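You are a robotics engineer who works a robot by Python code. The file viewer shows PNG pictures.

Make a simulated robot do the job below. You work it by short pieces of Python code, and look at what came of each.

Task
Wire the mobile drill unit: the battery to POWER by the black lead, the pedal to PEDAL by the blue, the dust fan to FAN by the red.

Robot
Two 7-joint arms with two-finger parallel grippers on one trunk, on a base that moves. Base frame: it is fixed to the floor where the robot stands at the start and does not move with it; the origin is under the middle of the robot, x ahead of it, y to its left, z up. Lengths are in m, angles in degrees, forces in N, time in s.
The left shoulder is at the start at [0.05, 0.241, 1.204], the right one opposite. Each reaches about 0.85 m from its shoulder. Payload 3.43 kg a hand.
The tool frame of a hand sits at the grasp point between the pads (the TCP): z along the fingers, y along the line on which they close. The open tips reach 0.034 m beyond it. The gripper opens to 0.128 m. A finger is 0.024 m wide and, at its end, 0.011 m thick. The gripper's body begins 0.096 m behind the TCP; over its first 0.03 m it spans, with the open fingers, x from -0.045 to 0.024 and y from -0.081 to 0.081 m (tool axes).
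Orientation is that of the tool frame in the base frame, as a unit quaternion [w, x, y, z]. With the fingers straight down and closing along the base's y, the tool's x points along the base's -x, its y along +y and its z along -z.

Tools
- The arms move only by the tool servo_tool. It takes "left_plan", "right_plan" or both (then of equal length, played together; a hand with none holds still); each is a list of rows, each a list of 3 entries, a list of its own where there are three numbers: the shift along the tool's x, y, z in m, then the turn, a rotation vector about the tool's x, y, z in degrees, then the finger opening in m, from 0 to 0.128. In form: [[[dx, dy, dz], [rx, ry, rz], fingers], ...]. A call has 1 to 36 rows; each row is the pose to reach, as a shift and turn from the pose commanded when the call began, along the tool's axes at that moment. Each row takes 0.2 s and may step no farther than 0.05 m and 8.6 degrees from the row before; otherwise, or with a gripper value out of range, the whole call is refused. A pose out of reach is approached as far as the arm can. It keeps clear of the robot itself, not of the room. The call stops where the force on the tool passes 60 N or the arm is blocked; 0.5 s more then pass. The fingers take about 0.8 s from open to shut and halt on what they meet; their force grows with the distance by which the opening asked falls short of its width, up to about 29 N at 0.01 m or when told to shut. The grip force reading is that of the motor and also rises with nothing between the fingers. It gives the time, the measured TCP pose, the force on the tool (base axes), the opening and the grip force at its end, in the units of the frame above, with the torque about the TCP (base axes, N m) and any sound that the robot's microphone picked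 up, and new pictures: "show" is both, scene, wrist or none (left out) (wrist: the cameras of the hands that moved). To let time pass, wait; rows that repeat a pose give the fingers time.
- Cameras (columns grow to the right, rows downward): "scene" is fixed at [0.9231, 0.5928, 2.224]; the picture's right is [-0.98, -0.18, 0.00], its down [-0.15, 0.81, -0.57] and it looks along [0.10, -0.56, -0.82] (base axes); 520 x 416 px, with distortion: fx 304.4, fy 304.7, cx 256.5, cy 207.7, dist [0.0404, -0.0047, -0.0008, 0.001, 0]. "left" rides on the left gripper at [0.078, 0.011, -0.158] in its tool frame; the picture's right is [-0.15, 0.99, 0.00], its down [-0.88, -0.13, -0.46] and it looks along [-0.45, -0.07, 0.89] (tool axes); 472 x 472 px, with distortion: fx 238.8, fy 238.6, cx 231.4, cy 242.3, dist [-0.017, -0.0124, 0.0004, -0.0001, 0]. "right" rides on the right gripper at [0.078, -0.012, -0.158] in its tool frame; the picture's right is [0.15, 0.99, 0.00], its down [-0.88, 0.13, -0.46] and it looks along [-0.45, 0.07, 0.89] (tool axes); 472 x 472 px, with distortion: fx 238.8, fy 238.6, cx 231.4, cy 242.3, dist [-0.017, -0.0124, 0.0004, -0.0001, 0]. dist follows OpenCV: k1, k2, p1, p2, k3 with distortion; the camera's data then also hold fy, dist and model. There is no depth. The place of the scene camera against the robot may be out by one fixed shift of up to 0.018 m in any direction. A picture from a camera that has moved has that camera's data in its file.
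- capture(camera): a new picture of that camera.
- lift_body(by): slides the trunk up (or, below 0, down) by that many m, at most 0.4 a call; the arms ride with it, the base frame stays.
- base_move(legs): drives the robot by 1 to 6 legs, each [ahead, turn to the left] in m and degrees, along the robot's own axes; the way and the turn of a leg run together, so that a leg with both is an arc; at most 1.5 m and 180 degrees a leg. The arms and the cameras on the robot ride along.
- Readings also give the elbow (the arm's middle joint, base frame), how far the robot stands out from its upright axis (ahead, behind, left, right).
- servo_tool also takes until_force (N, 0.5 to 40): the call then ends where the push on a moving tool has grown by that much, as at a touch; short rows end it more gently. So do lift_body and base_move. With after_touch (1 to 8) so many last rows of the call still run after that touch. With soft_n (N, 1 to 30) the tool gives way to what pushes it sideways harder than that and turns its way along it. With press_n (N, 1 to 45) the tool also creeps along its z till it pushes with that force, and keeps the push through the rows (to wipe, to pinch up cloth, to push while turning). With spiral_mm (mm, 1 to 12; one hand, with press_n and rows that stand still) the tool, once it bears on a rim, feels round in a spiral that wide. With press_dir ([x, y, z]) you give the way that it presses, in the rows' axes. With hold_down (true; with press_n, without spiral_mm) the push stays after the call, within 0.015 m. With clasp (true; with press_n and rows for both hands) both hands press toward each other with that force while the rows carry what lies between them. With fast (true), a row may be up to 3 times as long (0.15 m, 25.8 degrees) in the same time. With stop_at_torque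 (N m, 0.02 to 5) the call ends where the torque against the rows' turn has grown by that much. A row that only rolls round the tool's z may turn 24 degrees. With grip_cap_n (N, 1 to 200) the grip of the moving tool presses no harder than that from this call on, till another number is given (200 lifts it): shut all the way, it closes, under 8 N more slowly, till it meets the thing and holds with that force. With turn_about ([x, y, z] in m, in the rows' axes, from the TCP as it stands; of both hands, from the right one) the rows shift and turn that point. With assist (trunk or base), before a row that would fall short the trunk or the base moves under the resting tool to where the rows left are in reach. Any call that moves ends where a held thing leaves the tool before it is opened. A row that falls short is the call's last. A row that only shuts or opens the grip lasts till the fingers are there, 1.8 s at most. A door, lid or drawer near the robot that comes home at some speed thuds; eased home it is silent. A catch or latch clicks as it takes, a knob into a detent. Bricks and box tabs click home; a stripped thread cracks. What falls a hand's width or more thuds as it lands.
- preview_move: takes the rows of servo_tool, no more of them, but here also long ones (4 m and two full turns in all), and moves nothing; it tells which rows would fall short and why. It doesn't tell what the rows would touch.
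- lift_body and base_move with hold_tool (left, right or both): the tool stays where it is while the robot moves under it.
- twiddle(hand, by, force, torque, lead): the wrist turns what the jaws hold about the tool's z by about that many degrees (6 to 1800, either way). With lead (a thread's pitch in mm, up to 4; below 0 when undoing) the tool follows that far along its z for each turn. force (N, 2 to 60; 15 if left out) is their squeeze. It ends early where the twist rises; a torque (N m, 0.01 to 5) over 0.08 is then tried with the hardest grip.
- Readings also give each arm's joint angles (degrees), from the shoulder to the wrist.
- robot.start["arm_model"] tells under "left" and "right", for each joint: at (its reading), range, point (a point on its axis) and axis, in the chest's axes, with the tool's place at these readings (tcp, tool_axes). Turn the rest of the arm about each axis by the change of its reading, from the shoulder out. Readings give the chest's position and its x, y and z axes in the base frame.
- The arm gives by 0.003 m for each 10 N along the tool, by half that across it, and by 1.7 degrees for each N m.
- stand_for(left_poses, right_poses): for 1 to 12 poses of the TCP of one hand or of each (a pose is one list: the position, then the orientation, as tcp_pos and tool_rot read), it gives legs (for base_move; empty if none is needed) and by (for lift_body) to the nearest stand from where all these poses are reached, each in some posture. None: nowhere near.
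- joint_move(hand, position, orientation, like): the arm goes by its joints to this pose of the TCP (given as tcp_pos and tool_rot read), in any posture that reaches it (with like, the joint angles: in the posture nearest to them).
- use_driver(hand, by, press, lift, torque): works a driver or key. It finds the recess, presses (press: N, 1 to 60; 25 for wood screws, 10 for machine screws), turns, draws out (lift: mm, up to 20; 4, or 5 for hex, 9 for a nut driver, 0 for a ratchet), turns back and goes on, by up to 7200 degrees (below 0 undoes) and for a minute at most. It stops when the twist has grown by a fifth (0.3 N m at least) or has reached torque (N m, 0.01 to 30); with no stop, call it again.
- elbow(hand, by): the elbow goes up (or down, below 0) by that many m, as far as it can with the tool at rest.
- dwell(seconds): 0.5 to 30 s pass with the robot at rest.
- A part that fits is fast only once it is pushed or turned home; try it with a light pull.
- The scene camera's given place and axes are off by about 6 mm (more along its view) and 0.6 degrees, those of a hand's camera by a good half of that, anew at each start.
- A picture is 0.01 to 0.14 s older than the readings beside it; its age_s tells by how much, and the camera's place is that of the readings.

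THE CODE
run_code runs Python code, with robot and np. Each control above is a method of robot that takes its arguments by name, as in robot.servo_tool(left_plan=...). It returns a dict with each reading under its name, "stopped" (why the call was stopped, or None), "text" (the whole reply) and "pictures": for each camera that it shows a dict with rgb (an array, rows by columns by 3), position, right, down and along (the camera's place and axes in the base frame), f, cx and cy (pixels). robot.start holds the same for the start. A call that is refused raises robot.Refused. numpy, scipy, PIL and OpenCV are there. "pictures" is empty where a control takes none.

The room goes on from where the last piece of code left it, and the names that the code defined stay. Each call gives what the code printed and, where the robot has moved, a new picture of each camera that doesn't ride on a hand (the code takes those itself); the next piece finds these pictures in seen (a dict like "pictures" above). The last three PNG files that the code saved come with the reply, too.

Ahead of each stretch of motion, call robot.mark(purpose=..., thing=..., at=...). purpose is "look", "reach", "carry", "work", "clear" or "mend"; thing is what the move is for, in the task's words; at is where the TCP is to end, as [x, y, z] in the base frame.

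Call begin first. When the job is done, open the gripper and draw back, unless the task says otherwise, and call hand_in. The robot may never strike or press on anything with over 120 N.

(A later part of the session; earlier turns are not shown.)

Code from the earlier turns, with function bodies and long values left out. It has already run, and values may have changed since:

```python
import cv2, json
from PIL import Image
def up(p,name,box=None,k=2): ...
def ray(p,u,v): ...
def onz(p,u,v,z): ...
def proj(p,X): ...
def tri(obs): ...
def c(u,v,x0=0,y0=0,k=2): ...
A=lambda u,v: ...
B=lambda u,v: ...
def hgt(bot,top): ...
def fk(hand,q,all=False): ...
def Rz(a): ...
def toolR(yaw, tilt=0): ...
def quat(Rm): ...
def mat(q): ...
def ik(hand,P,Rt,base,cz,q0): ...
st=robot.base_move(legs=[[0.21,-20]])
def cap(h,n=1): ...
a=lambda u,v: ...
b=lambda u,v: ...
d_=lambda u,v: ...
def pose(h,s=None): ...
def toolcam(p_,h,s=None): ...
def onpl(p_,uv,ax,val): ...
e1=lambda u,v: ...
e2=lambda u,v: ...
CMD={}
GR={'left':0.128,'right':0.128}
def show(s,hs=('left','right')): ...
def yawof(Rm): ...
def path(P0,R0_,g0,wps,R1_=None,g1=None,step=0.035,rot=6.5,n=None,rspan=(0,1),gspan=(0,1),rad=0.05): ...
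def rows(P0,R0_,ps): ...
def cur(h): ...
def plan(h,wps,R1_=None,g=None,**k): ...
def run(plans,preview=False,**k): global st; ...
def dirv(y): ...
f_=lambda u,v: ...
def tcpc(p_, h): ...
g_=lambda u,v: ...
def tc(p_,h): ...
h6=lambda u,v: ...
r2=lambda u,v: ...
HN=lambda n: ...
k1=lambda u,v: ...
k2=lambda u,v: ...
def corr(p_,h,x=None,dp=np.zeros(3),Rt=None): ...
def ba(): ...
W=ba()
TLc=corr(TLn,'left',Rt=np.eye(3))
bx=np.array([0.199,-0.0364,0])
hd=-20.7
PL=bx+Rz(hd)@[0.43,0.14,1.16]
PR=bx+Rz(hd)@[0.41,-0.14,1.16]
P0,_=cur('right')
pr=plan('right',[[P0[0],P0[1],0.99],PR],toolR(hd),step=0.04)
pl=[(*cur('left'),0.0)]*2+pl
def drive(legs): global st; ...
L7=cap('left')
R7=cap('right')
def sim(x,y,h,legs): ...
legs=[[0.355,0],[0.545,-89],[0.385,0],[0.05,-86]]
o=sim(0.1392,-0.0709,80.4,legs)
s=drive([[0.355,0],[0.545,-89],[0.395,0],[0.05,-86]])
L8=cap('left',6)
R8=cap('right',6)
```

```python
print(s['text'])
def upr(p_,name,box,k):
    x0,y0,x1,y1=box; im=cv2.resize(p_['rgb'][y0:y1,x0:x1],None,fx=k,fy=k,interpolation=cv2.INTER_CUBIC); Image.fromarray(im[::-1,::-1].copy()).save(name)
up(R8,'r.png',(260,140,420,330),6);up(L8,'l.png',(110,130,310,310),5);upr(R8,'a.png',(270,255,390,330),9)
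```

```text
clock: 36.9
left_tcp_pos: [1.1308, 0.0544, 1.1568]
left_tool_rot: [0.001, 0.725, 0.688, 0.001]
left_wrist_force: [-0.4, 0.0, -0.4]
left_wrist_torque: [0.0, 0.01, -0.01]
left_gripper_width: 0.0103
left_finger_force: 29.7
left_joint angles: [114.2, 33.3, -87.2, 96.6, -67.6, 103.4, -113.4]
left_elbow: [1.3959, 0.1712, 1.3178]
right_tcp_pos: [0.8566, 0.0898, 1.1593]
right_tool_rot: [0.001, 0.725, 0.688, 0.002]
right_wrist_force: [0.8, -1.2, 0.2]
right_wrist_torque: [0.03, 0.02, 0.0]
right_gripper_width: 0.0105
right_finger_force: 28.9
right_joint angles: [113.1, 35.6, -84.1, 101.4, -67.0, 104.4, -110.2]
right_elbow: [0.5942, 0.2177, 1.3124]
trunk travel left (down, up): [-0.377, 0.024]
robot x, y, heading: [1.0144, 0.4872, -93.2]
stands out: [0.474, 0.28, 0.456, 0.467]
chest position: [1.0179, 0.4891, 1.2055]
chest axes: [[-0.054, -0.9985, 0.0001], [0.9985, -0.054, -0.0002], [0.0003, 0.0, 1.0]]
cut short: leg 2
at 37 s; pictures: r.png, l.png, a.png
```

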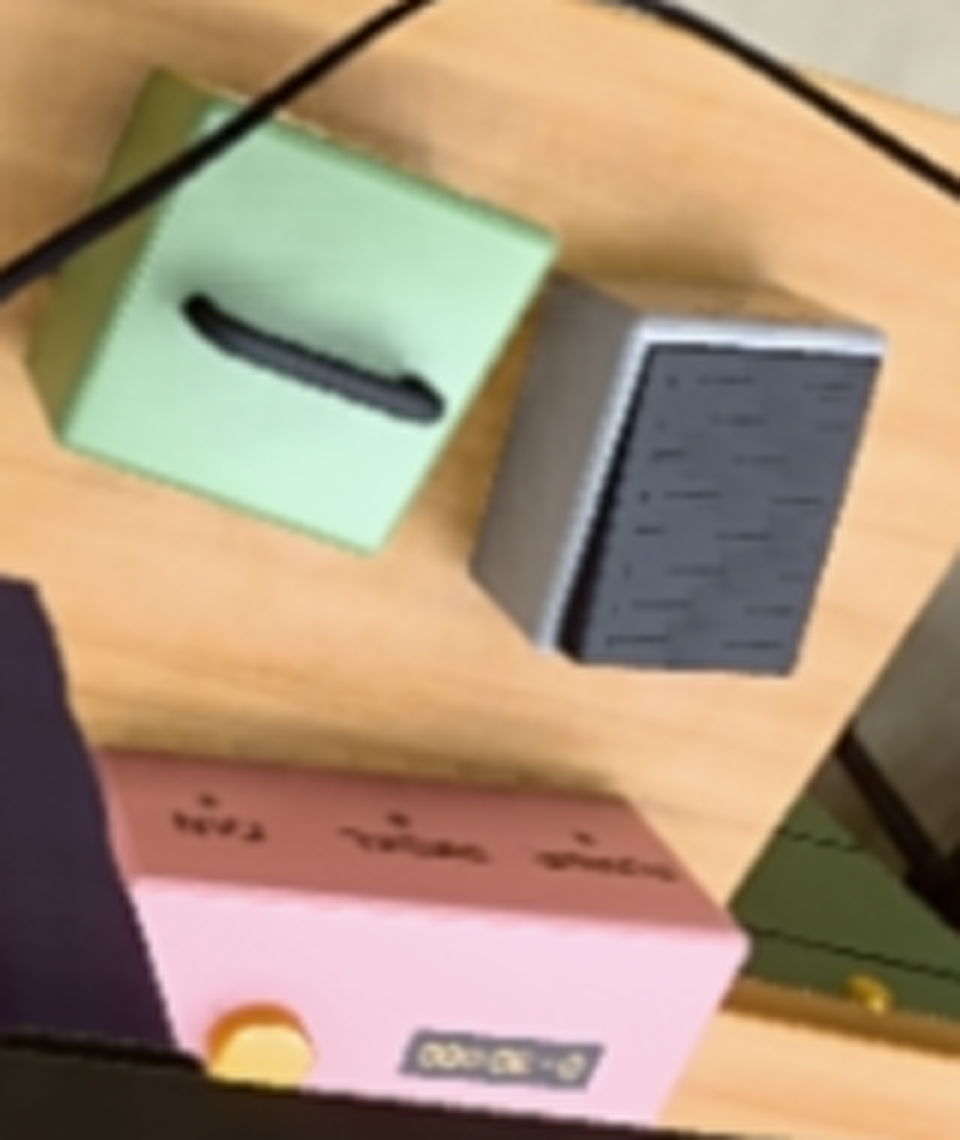

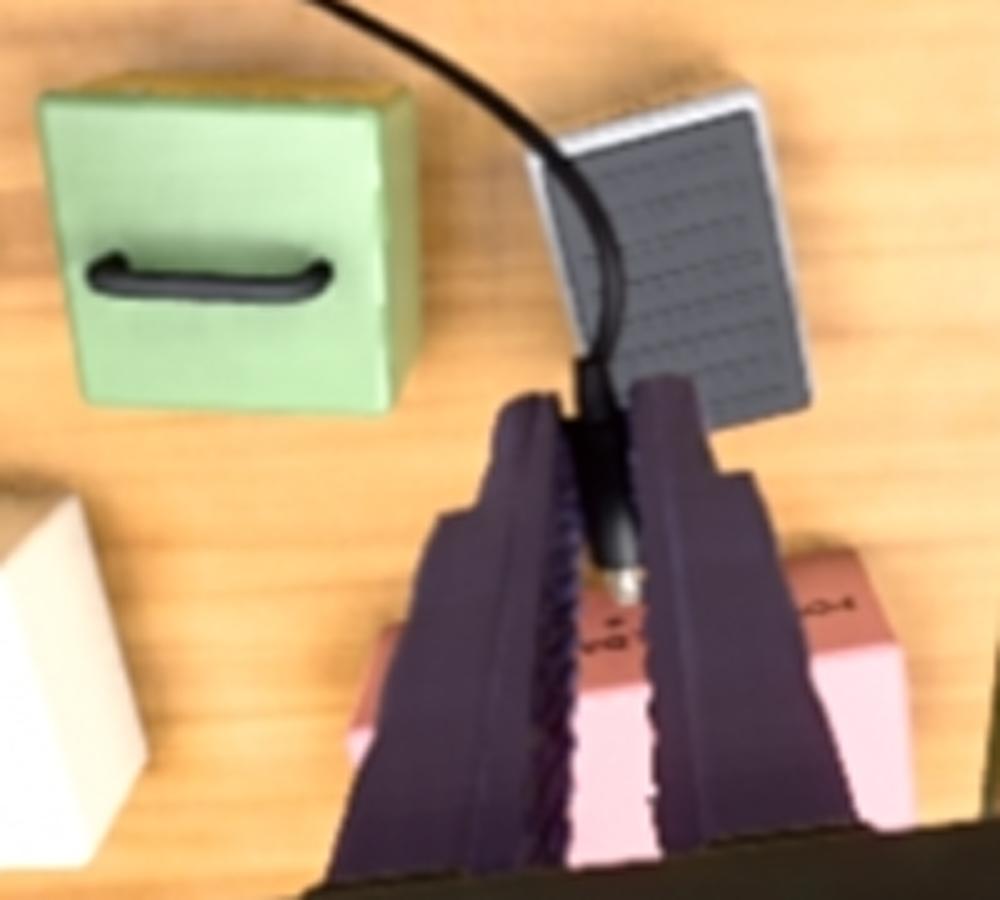

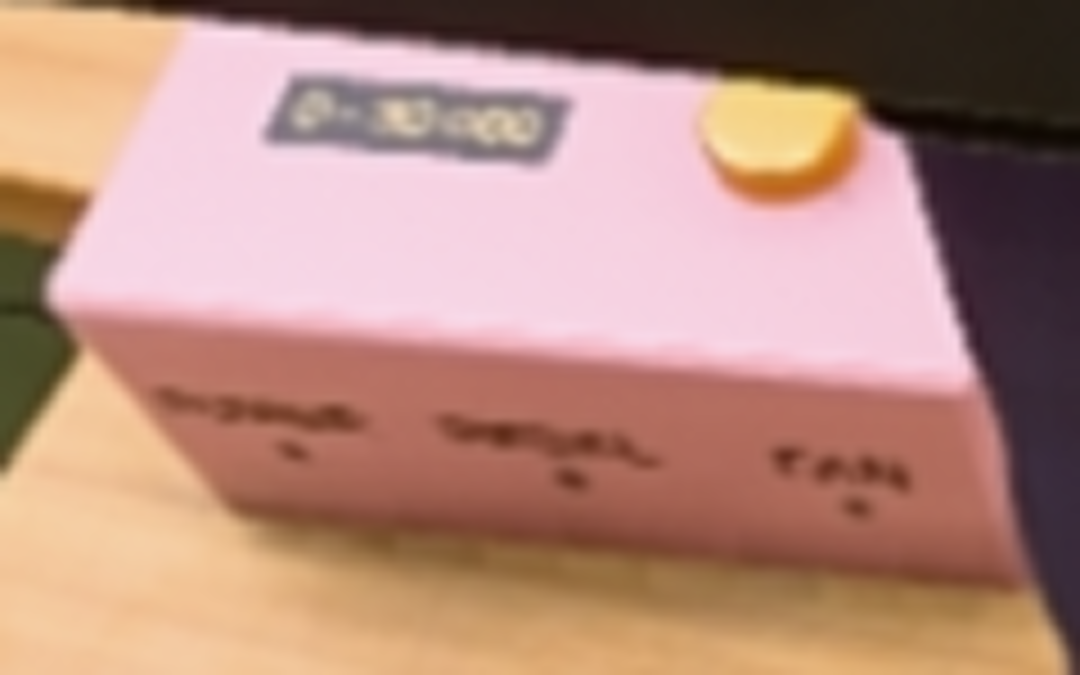

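```python
L8c=corr(L8,'left');R8c=corr(R8,'right')
m=lambda u,v:c(u,v,260,140,6); n_=lambda u,v:c(u,v,110,130,5)
for k,uv in dict(b1=(216,427),b2=(188,399),r1=(231,251),r2=(241,206)).items(): print(k,onz(R8c,*c(*uv),W[k][2]),W[k])
for k,(x,y) in dict(sPED=(m(400,820),n_(614,622)),uTL=(m(748,940),n_(903,648)),uBL=(m(625,797),n_(853,548)),batFL=(m(558,237),n_(380,106)),batRL=(m(372,555),n_(386,413)),batRR=(m(60,440),n_(85,403)),batFR=(m(205,103),n_(40,97)),hand=(m(325,372),n_(210,287)),pedFL=(m(885,335),n_(758,93)),pedRL=(m(793,674),n_(808,406)),pedFR=(m(637,320),n_(527,157))).items():
    print(k,tri([(R8c,*x),(L8c,*y)]))
b0,b1_=onz(R8c,*m(100,745),.82),onz(R8c,*m(625,797),.82);print(b0,b1_)
def onplane(p_,uv,X,nrm):
    o,d=ray(p_,*uv); return o+d*((np.array(X)-o)@nrm)/(d@nrm)
t0,t1=onz(R8c,*m(135,878),.905),onz(R8c,*m(748,932),.905);print(t0,t1)
for k,uv in dict(FAN=(208,800),PED=(400,820),POW=(585,839)).items(): print(k,onplane(R8c,m(*uv),b1_,dirv(-89)))
```

```text
b1 [ 0.5991 -0.0365  0.8278] [ 0.6001 -0.0376  0.8278]
b2 [ 0.5732 -0.0077  0.8275] [ 0.5746 -0.0094  0.8275]
r1 [0.6337 0.1399 0.8258] [0.6368 0.137  0.8258]
r2 [0.6466 0.178  0.826 ] [0.6476 0.1749 0.826 ]
sPED (array([ 1.095 , -0.1272,  0.8636]), [0.0012, 0.0012])
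uTL (array([ 1.2091, -0.1345,  0.9118]), [0.0011, 0.0011])
uBL (array([ 1.2053, -0.132 ,  0.8257]), [0.0017, 0.0017])
batFL (array([1.0635, 0.0989, 0.9012]), [0.0009, 0.0009])
batRL (array([ 1.036 , -0.0029,  0.9036]), [0.0005, 0.0005])
batRR (array([0.9312, 0.0244, 0.9052]), [0.0013, 0.0013])
batFR (array([0.9552, 0.1243, 0.8999]), [0.0006, 0.0006])
hand (array([0.9978, 0.0587, 0.925 ]), [0.0014, 0.0014])
pedFL (array([1.1864, 0.0767, 0.8813]), [0.0021, 0.0021])
pedRL (array([ 1.186 , -0.0302,  0.9053]), [0.0008, 0.0008])
pedFR (array([1.1051, 0.0728, 0.8837]), [0.0024, 0.0024])
[ 0.987  -0.1304  0.82  ] [ 1.2091 -0.1334  0.82  ]
[ 0.9858 -0.1327  0.905 ] [ 1.2133 -0.1346  0.905 ]
FAN [ 1.0272 -0.1366  0.8443]
PED [ 1.1028 -0.1353  0.849 ]
POW [ 1.1759 -0.134   0.8534]
at 37 s; pictures: none, as the robot has not moved
```

```python
def sync(h,p_=None):
    p_=p_ or cap(h); P,Rt=tcpc(p_,h); P2,R2_=pose(h)
    CMD[h]=(0.7*P+0.3*P2,R2_); return CMD[h]
sync('left',L8);sync('right',R8)
robot.mark(purpose='carry',thing='black lead to POWER and battery',at=[1.172,-0.113,0.89])
pl=plan('left',[[1.172,-0.075,1.03],[1.172,-0.078,0.975]],toolR(-90.5),step=0.03)
pr=plan('right',[[1.015,0.175,1.06],[1.025,0.178,1.0]],toolR(-103.5),n=len(pl))
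run({'left':pl,'right':pr},preview=True)
s=run({'left':pl,'right':pr})
L9=cap('left',6);R9=cap('right',6);up(L9,'l.png');up(R9,'r.png')
print(tcpc(L9,'left')[0],tcpc(R9,'right')[0])
```

```text
10 every row is in reach
stopped: None t 39.5
left [1.1729, -0.0749, 0.9745] yaw -90.6 [0.001, 0.711, 0.704, -0.001] F [0.6, 1.1, -1.3] T [0.02, 0.03, -0.02] w 0.0103 g 29.2 q [94.9, 30.4, -97.2, 75.4, -84.8, 86.3, -132.8]
right [1.0234, 0.1777, 0.9994] yaw -103.5 [-0.001, 0.785, 0.619, 0.0] F [0.2, 0.8, 0.0] T [0.04, -0.02, -0.03] w 0.0105 g 29.0 q [103.7, 9.5, -96.2, 112.7, -79.0, 81.3, -68.1]
["left joints allow a turn about the tool's z of: [30.0, -320.0]", "right joints allow a turn about the tool's z of: [280.0, -100.0]", 'robot x, y, heading: [1.0143, 0.4872, -93.2]']
[ 1.1706 -0.0758  0.9753] [1.0236 0.1771 1.0004]
at 39 s; pictures: scene, l.png, r.png
```

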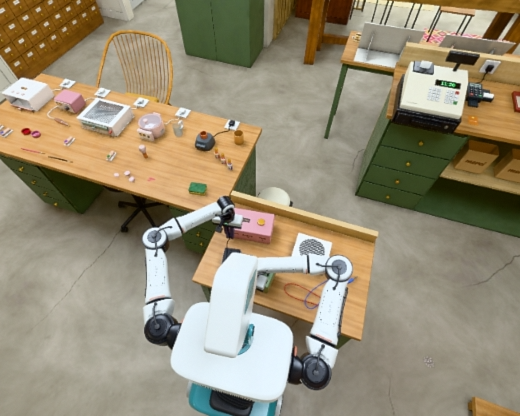

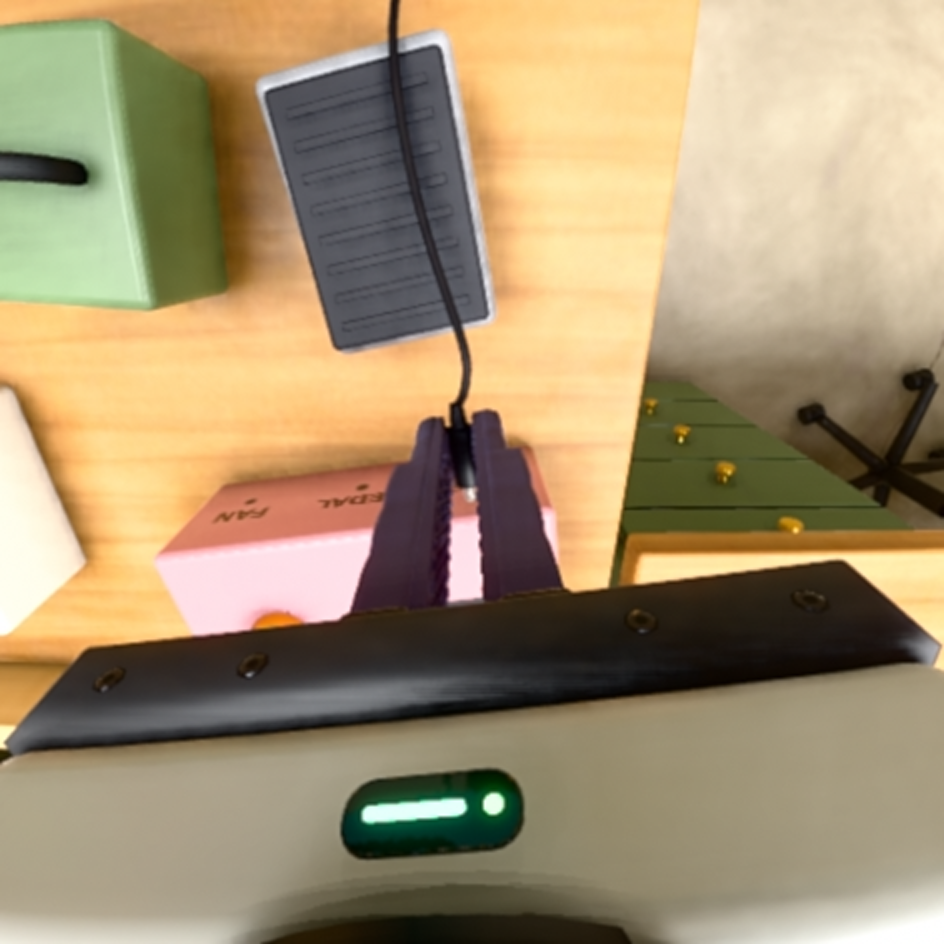

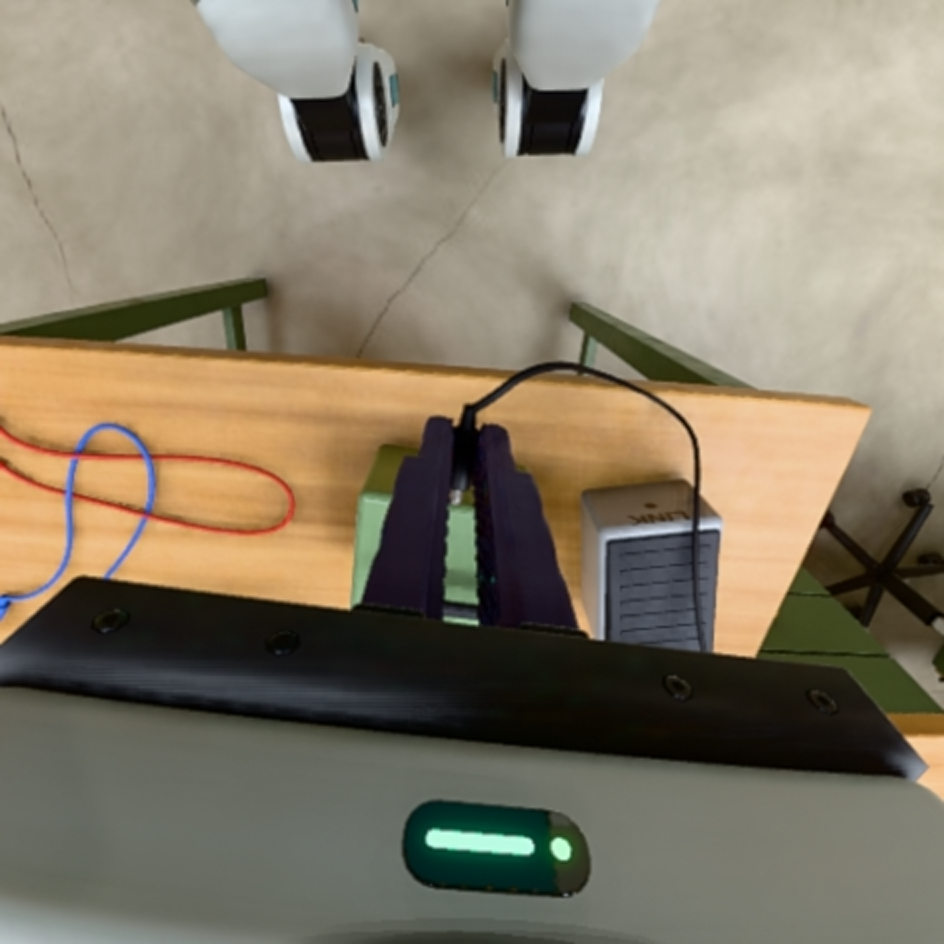

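```python
up(L9,'l.png',(70,215,290,300),5.5);up(R9,'r.png',(165,205,375,300),5.5)
def blob(p_,u,v,r=5):
    u0,v0=int(round(u)),int(round(v)); g=p_['rgb'][v0-r:v0+r+1,u0-r:u0+r+1].astype(float).sum(2)
    bg=np.median(np.r_[g[0],g[-1],g[:,0],g[:,-1]]); w=np.clip(bg-g-0.25*(bg-g.min()),0,None)
    nl,lab=cv2.connectedComponents((w>0).astype(np.uint8)); sub=g[r-2:r+3,r-2:r+3]; i,j=np.unravel_index(sub.argmin(),sub.shape); w=w*(lab==lab[r-2+i,r-2+j])
    yy,xx=np.mgrid[-r:r+1,-r:r+1]; return (u0+(w*xx).sum()/w.sum(),v0+(w*yy).sum()/w.sum())
L9c=corr(L9,'left');R9c=corr(R9,'right')
oF=[(L9c,*blob(L9,*c(251,501),4)),(R8c,*blob(R8,*m(208,800),2))]
oP=[(L9c,*blob(L9,*c(363,488),3)),(R8c,*blob(R8,*m(400,820),2)),(L8c,*blob(L8,*n_(614,622),2))]
print([o[1:] for o in oF+oP]);print(tri(oF),tri(oP))
```

```text
[(np.float64(124.93668944359224), np.float64(250.32659322270254)), (np.float64(294.15173527037933), np.float64(273.0322841000807)), (np.float64(180.74997207015977), np.float64(243.14936878561053)), (np.float64(326.01725352112675), np.float64(276.18274647887324)), (np.float64(232.39902676399026), np.float64(253.93187347931874))]
(array([ 1.0212, -0.1281,  0.8597]), [0.0009, 0.0009]) (array([ 1.0957, -0.1293,  0.8607]), [0.001, 0.0015, 0.0013])
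at 39 s; pictures: l.png, r.png
```

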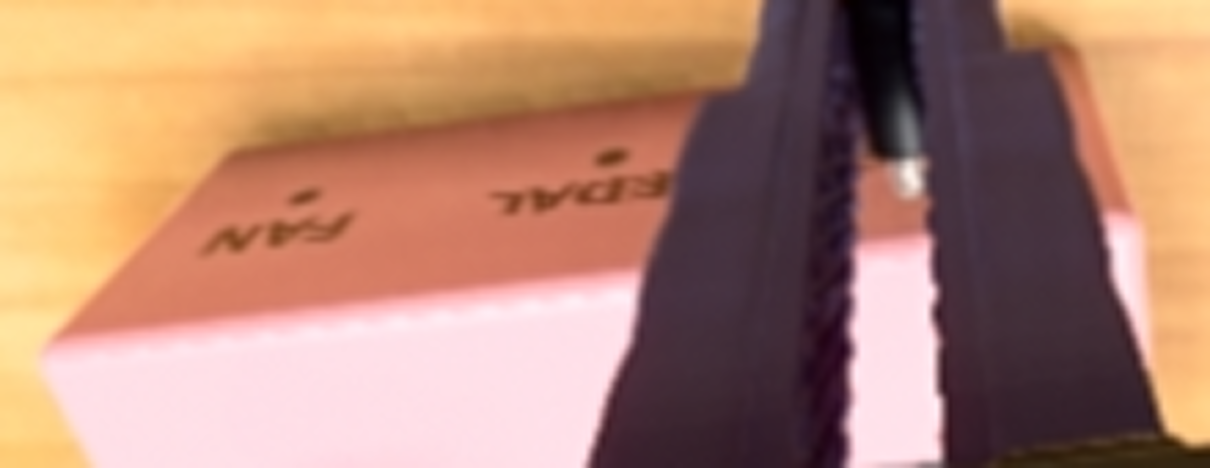

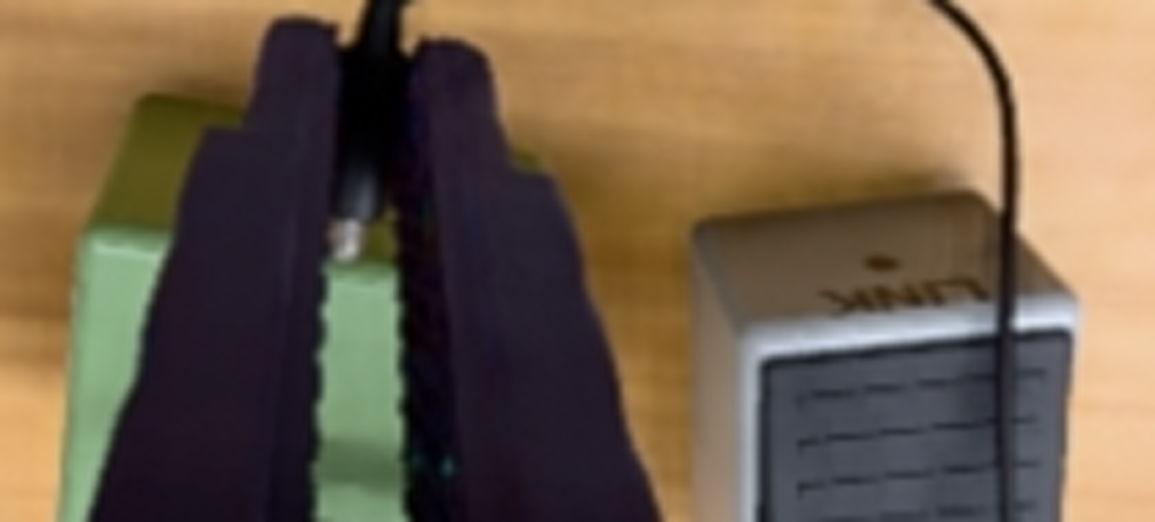

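```python
sync('left',L9);sync('right',R9)
pl=plan('left',[[1.1708,-0.0835,0.889]],toolR(-90.9),step=0.02)
Pb=np.array([1.010,0.113,0.89])-0.052*dirv(-103.5)
pr=plan('right',[Pb],toolR(-103.5),step=0.024)
s=run({'left':pl,'right':pr})
L10=cap('left',6);R10=cap('right',6);up(L10,'l.png');up(L10,'a.png',(200,200,270,290),12);up(R10,'r.png',(150,180,320,310),6)
print(tcpc(L10,'left')[0],tcpc(R10,'right')[0])
```

```text
stopped: None t 41.3
left [1.1733, -0.0844, 0.8908] yaw -91.1 [0.0, 0.714, 0.701, -0.001] F [0.2, 0.3, 0.8] T [0.03, 0.0, 0.02] w 0.0103 g 29.0 q [86.5, 27.7, -99.5, 69.5, -89.0, 78.5, -136.0]
right [1.0223, 0.1644, 0.8899] yaw -103.5 [-0.001, 0.785, 0.619, 0.0] F [-0.5, -0.3, -0.7] T [0.02, -0.01, -0.04] w 0.0105 g 28.8 q [92.8, 7.7, -107.4, 108.6, -92.9, 73.0, -68.8]
["left joints allow a turn about the tool's z of: [30.0, -310.0]", "right joints allow a turn about the tool's z of: [240.0, -100.0]", 'robot x, y, heading: [1.0143, 0.4872, -93.2]']
[ 1.1723 -0.0855  0.8895] [1.0215 0.1627 0.8905]
at 41 s; pictures: scene, l.png, a.png, r.png
```

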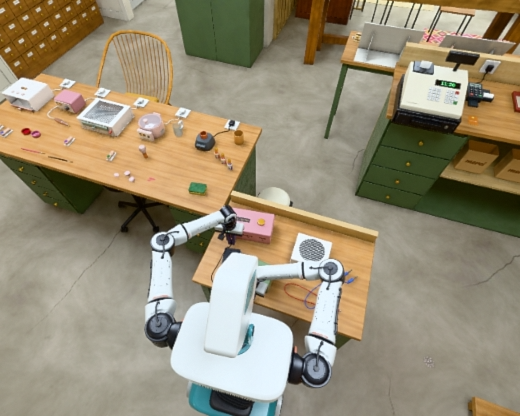

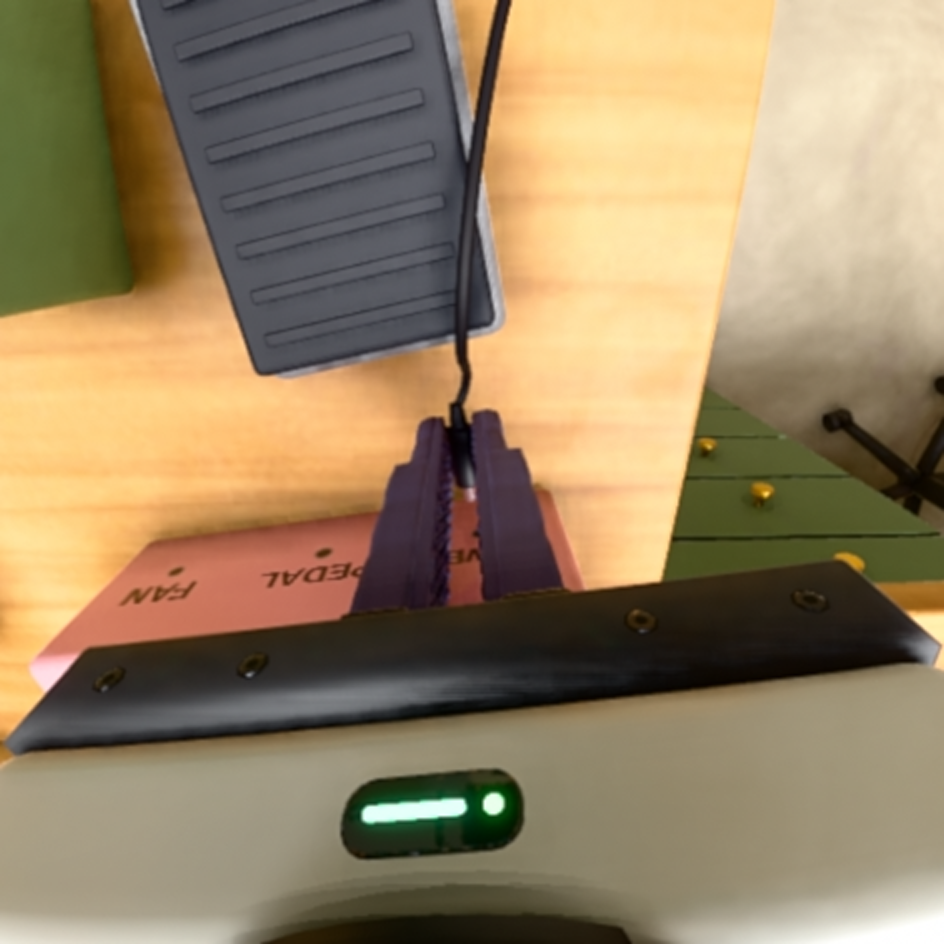

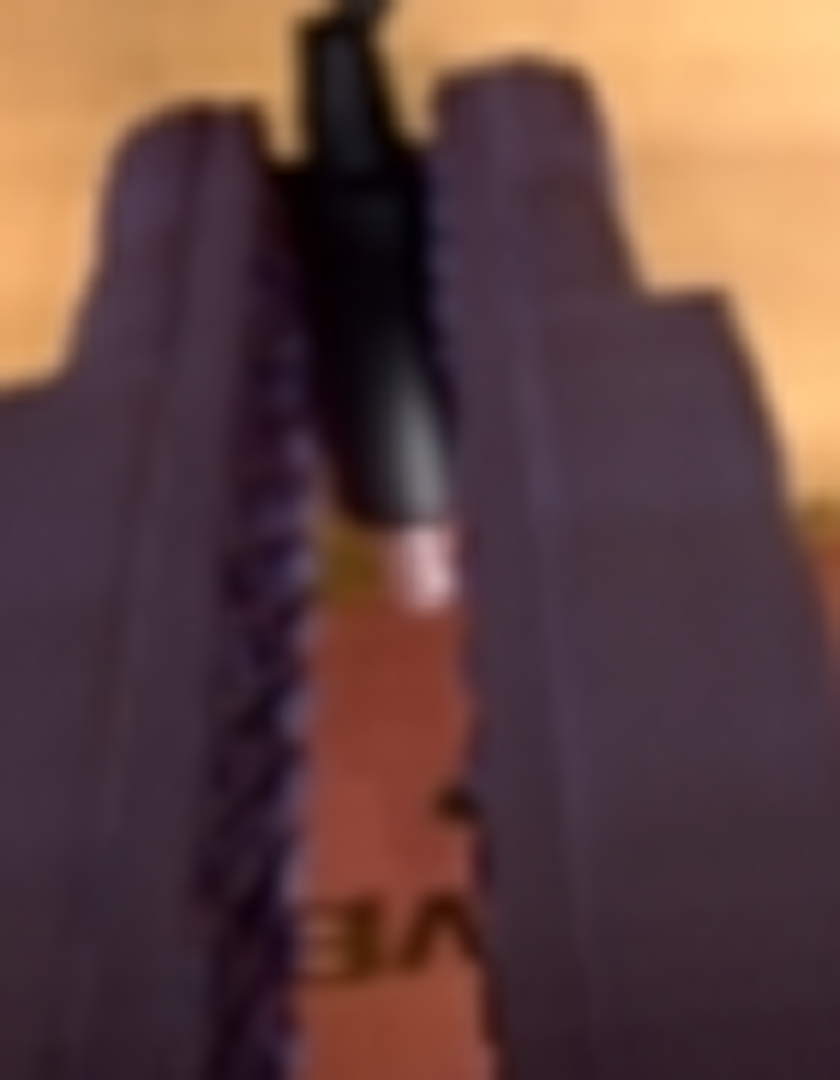

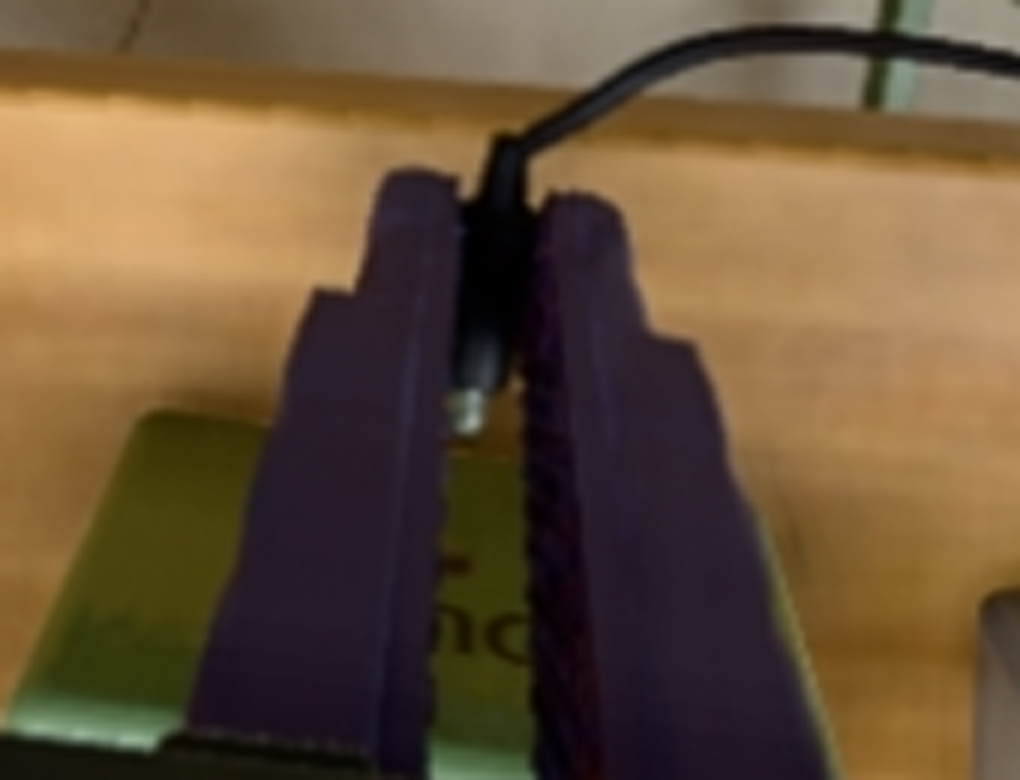

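```python
L10c=corr(L10,'left');R10c=corr(R10,'right')
bF,bP=blob(L10,*c(176,571),4),blob(L10,*c(323,552),4);print(bF,bP)
XF,e=tri(oF+[(L10c,*bF)]);print(XF,e);XP,e=tri(oP+[(L10c,*bP)]);print(XP,e)
print('left only',tri([oF[0],(L10c,*bF)]),tri([oP[0],(L10c,*bP)]))
P,Rt=tcpc(L10,'left')
w_=lambda u,v:c(u,v,200,200,12)
for z in (.857,.860,.863):
    f1,p1=onz(L10c,*bF,z),onz(L10c,*bP,z); pw=2*p1-f1
    print(z,f1,p1,np.linalg.norm(p1-f1),'pow',pw,(proj(L10c,pw)[0]-200+.5)*12,'tool',Rt.T@(pw-P))
print('edge',Rt.T@(onz(L10c,*w_(437,807),.86)-P))
print('bottom',onz(L10c,*c(152,541),.82),onz(L10c,*c(378,513),.82),onz(L10c,*c(549,490),.82))
print('tip',onpl(TLc,w_(422,600),2,.029))
up(L10,'a.png',(70,245,200,315),8)
```

```text
(np.float64(87.5919574930564), np.float64(285.3331723221833)) (np.float64(161.38007132516506), np.float64(276.06585219448465))
[ 1.0215 -0.1288  0.8589] [0.0011, 0.0011, 0.0008]
[ 1.0961 -0.1302  0.8591] [0.0006, 0.0015, 0.0019, 0.0013]
left only (array([ 1.017 , -0.1326,  0.8531]), [0.0003, 0.0003]) (array([ 1.0936, -0.1349,  0.8512]), [0.0005, 0.0005])
0.857 [ 1.0205 -0.1304  0.857 ] [ 1.0966 -0.1315  0.857 ] 0.07608724359071925 pow [ 1.1727 -0.1327  0.857 ] [484.141  799.2106] tool [-0.0471  0.0013  0.0325]
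0.86 [ 1.0232 -0.1285  0.86  ] [ 1.098  -0.1296  0.86  ] 0.07487716121332212 pow [ 1.1729 -0.1307  0.86  ] [484.141  799.2106] tool [-0.0452  0.0014  0.0295]
0.863 [ 1.0258 -0.1266  0.863 ] [ 1.0994 -0.1277  0.863 ] 0.07366707883592478 pow [ 1.1731 -0.1288  0.863 ] [484.141  799.2106] tool [-0.0432  0.0016  0.0265]
edge [-0.0454 -0.0022  0.0295]
bottom [ 0.9839 -0.1315  0.82  ] [ 1.1168 -0.1347  0.82  ] [ 1.2105 -0.1358  0.82  ]
tip [-0.0269 -0.0007  0.029 ]
at 41 s; pictures: a.png
```

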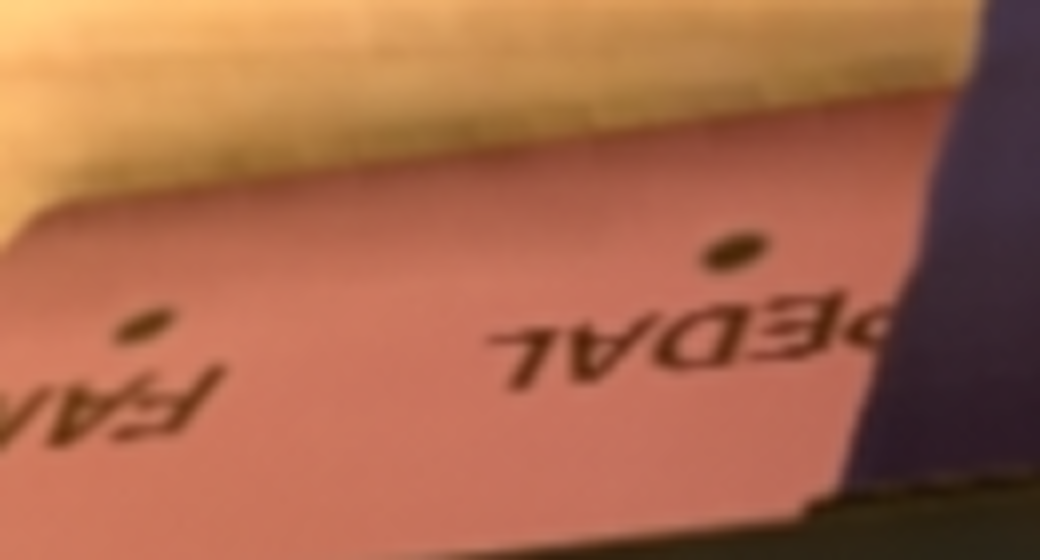

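```python
def rel(h,steps,g=None,rot=None):
    # steps: (forward, tool y, down) from the present pose
    P0,Rc=cur(h); g=GR[h] if g is None else g
    return [(P0+Rc@np.array([-f,y,dn]),Rc if rot is None else rot,g) for f,y,dn in steps]
robot.mark(purpose='work',thing='black plug into POWER',at=[1.173,-0.114,0.887])
sync('left',L10)
s=run({'left':rel('left',[(0.006,0.001,0.002),(0.011,0.0013,0.0025)]+[(f,0.0013,0.0025) for f in np.arange(0.014,0.0335,0.002)])},until_force=4)
L11=cap('left',6);up(L11,'l.png');up(L11,'a.png',(200,200,270,290),12)
print(tcpc(L11,'left')[0])
```

```text
stopped: stopped in row 9 (left hand): the force on the tool changed by as much as was asked; the commanded pose now lies on the row's line, as far along as the tool got t 43.6
left [1.1747, -0.1061, 0.8873] yaw -91.1 [0.0, 0.714, 0.701, -0.002] F [1.0, 1.3, 2.8] T [-0.02, 0.0, 0.0] w 0.0103 g 29.1 q [85.7, 24.3, -98.9, 61.4, -88.3, 78.7, -140.6]
["left joints allow a turn about the tool's z of: [30.0, -310.0]", 'robot x, y, heading: [1.0143, 0.4872, -93.2]', "stopped in row 9 (left hand): the force on the tool changed by as much as was asked; the commanded pose now lies on the row's line, as far along as the tool got"]
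[ 1.1729 -0.1066  0.8882]
at 44 s; pictures: scene, l.png, a.png
```

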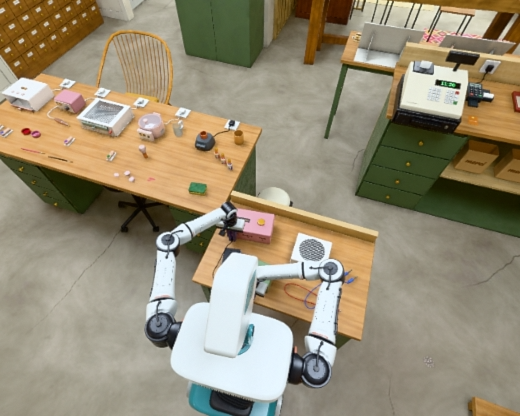

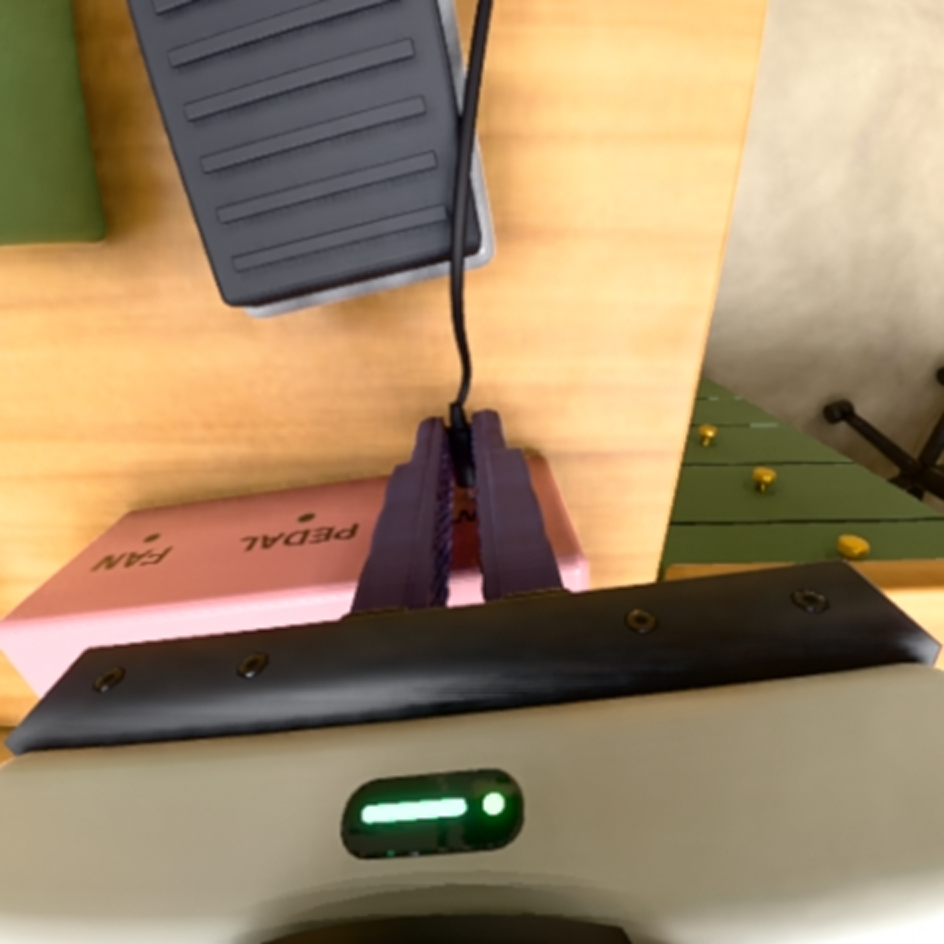

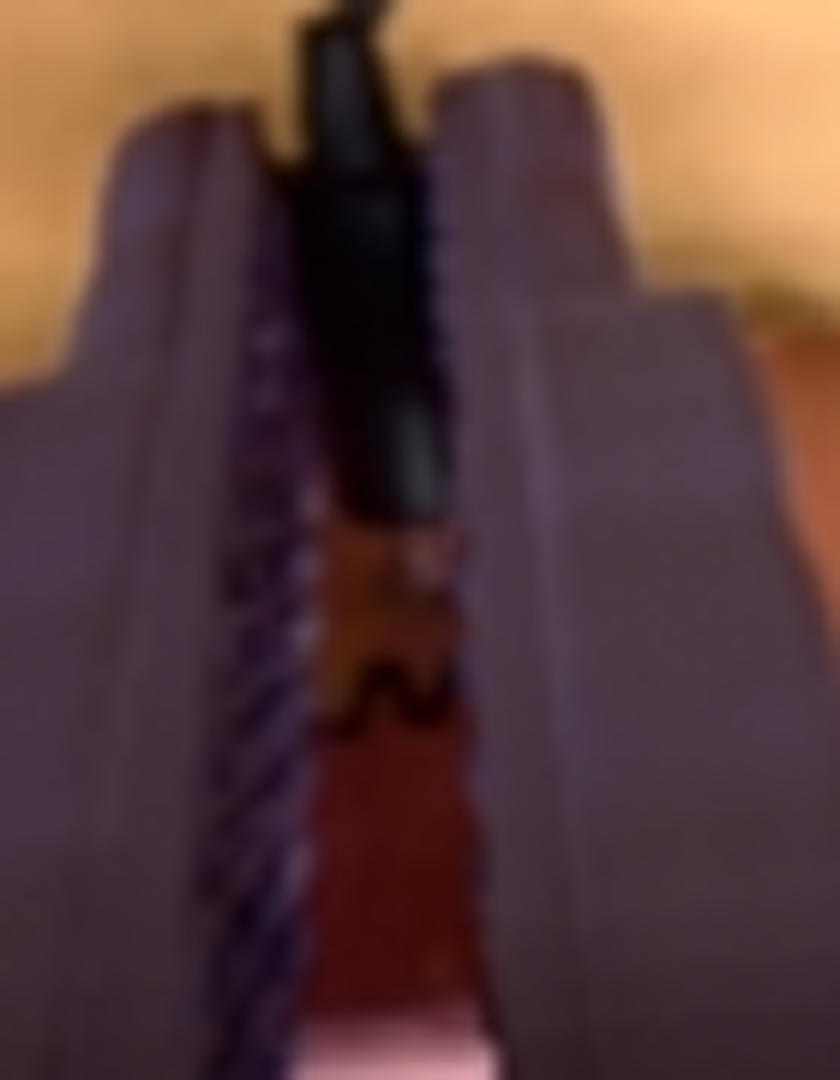

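```python
L11c=corr(L11,'left')
bF1,bP1=blob(L11,*c(152,538),4),blob(L11,*c(306,518),4)
P,Rt=tcpc(L11,'left')
for z in (.858,.860):
    f1,p1=onz(L11c,*bF1,z),onz(L11c,*bP1,z); pw=2*p1-f1
    print(z,f1,p1,'tool',Rt.T@(pw-P))
sync('left',L11)
s=run({'left':rel('left',[(f,0.0003,-0.0008) for f in np.arange(0.001,0.0145,0.0015)])},until_force=12)
L12=cap('left',6);up(L12,'l.png');up(L12,'a.png',(200,200,270,290),12)
print(tcpc(L12,'left')[0])
L12c=corr(L12,'left');print(onz(L12c,*blob(L12,*proj(L12c,f1)[0],4),.86),onz(L12c,*blob(L12,*proj(L12c,p1)[0],4),.86))
```

```text
0.858 [ 1.0207 -0.1297  0.858 ] [ 1.0965 -0.131   0.858 ] tool [-0.0257 -0.0002  0.0302]
0.86 [ 1.0225 -0.1286  0.86  ] [ 1.0975 -0.1299  0.86  ] tool [-0.0246 -0.0001  0.0282]
stopped: None t 45.8
left [1.1743, -0.1155, 0.8887] yaw -90.6 [-0.003, 0.711, 0.703, 0.006] F [3.2, 7.7, 2.1] T [0.18, -0.08, 0.04] w 0.0103 g 28.2 q [85.4, 21.7, -98.6, 55.8, -87.5, 79.9, -143.5]
["left joints allow a turn about the tool's z of: [20.0, -310.0]", 'robot x, y, heading: [1.0144, 0.4872, -93.2]']
[ 1.1739 -0.1156  0.8883]
[ 1.0238 -0.1296  0.86  ] [ 1.0982 -0.1331  0.86  ]
at 46 s; pictures: scene, l.png, a.png
```

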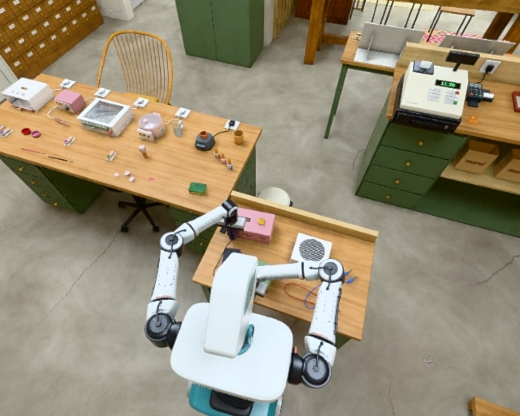

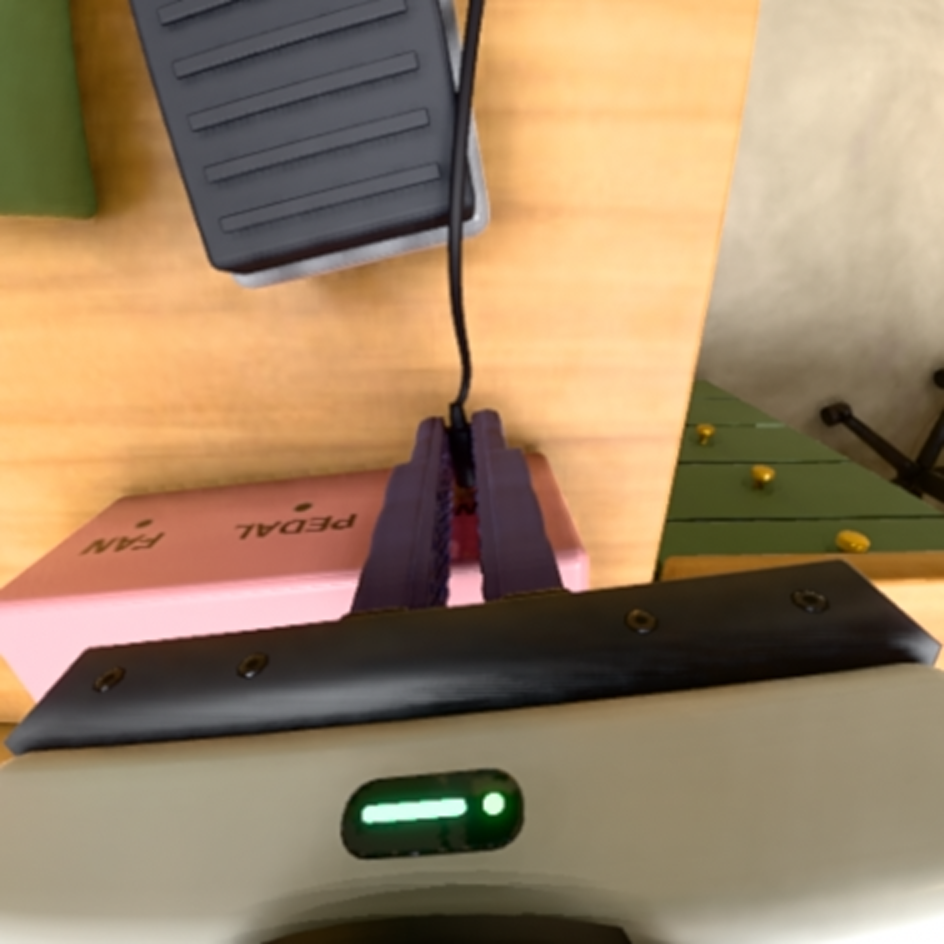

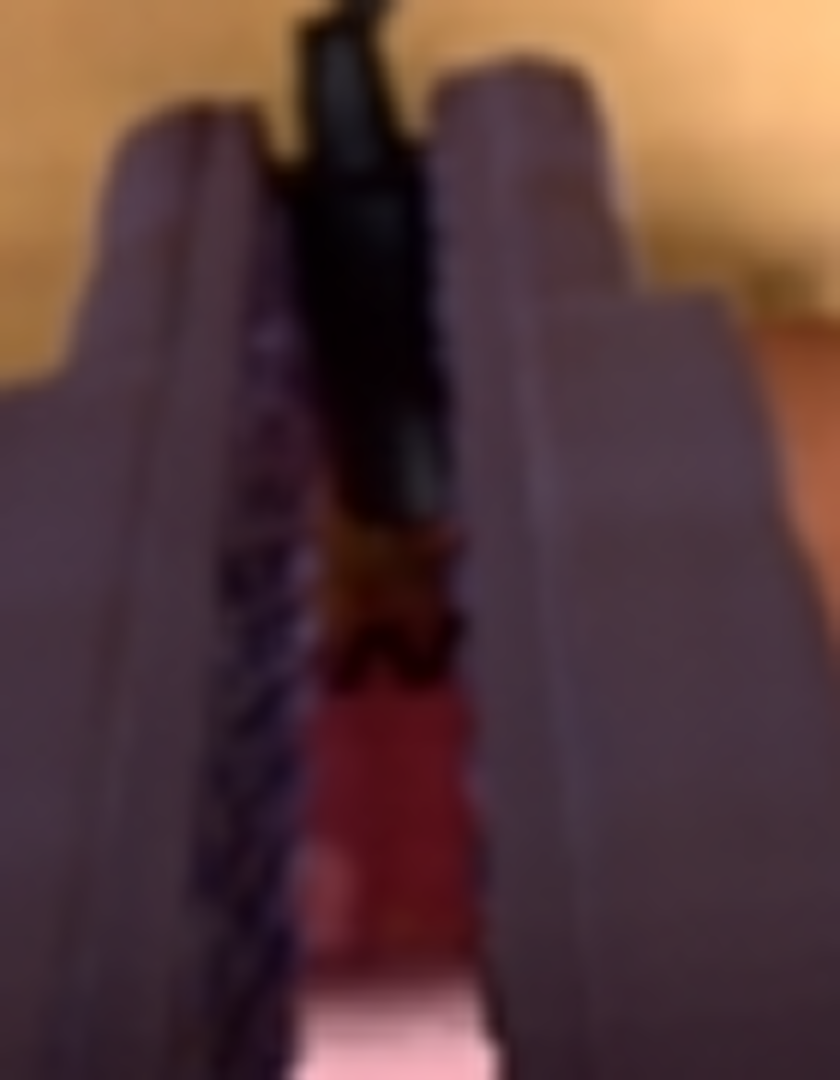

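```python
def unit_from(p_,h,guess,z=.86):
    pc=corr(p_,h); pts=[onz(pc,*blob(p_,*proj(pc,g)[0],4),z) for g in guess]; return pts
P,Rt=tcpc(L12,'left')
for z in(.858,.86,.862):
    f1,p1=unit_from(L12,'left',[[1.0238,-0.1296,.86],[1.0982,-0.1331,.86]],z); pw=2*p1-f1
    print(z,np.linalg.norm(p1-f1),Rt.T@(pw-P),proj(L12c,pw),g_(441,815))
print(s['text'])
# battery
v_=lambda u,v:c(u,v,150,180,6)
print('bottom',[onz(R10c,*v_(*q),.823) for q in[(150,411),(265,428),(445,452),(520,462)]])
print('top',[onz(R10c,*v_(*q),.897) for q in[(15,705),(190,718),(430,745),(530,752)]])
q9=lambda u,v:c(u,v,165,205,5.5)
print('R9 bottom',[onz(R9c,*q9(*q),.823) for q in[(143,97),(243,110),(535,155)]],'top',[onz(R9c,*q9(*q),.897) for q in[(85,228),(165,238),(330,262),(395,268)]])
print(tri([(R9c,*q9(85,230)),(R10c,*v_(10,705))]),tri([(R9c,*q9(143,97)),(R10c,*v_(148,412))]))
up(R10,'r.png',(200,220,270,300),12)
```

```text
0.858 0.07560621300792944 [-0.0226 -0.0003  0.0301] [[234.4812 244.6131]] (233.65, 241.05)
0.86 0.07479889232511844 [-0.0215 -0.0001  0.0281] [[234.4812 244.6131]] (233.65, 241.05)
0.862 0.07399157164230766 [-0.0205 -0.      0.0261] [[234.4812 244.6131]] (233.65, 241.05)
clock: 45.8
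left_tcp_pos: [1.1743, -0.1155, 0.8887]
left_tool_rot: [-0.003, 0.711, 0.703, 0.006]
left_wrist_force: [3.2, 7.7, 2.1]
left_wrist_torque: [0.18, -0.08, 0.04]
left_gripper_width: 0.0103
left_finger_force: 28.2
left_joint angles: [85.4, 21.7, -98.6, 55.8, -87.5, 79.9, -143.5]
left_elbow: [1.3362, 0.1247, 1.1804]
right_tcp_pos: [1.022, 0.1639, 0.891]
right_tool_rot: [0.0, 0.785, 0.619, -0.001]
right_wrist_force: [-0.1, -0.1, 0.0]
right_wrist_torque: [0.01, 0.0, -0.01]
right_gripper_width: 0.0105
right_finger_force: 29.2
right_joint angles: [92.8, 7.7, -107.4, 108.6, -92.9, 73.0, -68.8]
right_elbow: [0.7359, 0.144, 1.2171]
left joints allow a turn about the tool's z of: [20.0, -310.0]
trunk travel left (down, up): [-0.377, 0.024]
robot x, y, heading: [1.0144, 0.4872, -93.2]
stands out: [0.646, 0.28, 0.404, 0.325]
chest position: [1.0183, 0.4897, 1.2055]
chest axes: [[-0.0543, -0.9985, 0.0008], [0.9985, -0.0543, -0.0002], [0.0003, 0.0008, 1.0]]
bottom [array([0.9577, 0.1246, 0.823 ]), array([0.9774, 0.1197, 0.823 ]), array([1.0089, 0.1123, 0.823 ]), array([1.0221, 0.1093, 0.823 ])]
top [array([0.9551, 0.1204, 0.897 ]), array([0.9779, 0.1166, 0.897 ]), array([1.0092, 0.1096, 0.897 ]), array([1.0225, 0.1074, 0.897 ])]
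R9 bottom [array([0.9573, 0.1238, 0.823 ]), array([0.9841, 0.1179, 0.823 ]), array([1.0634, 0.0982, 0.823 ])] top [array([0.9559, 0.1226, 0.897 ]), array([0.9733, 0.1187, 0.897 ]), array([1.0095, 0.1098, 0.897 ]), array([1.024 , 0.1071, 0.897 ])]
(array([0.9574, 0.1252, 0.9029]), [0.0001, 0.0001]) (array([0.9565, 0.1228, 0.8201]), [0.0002, 0.0002])
at 46 s; pictures: r.png
```

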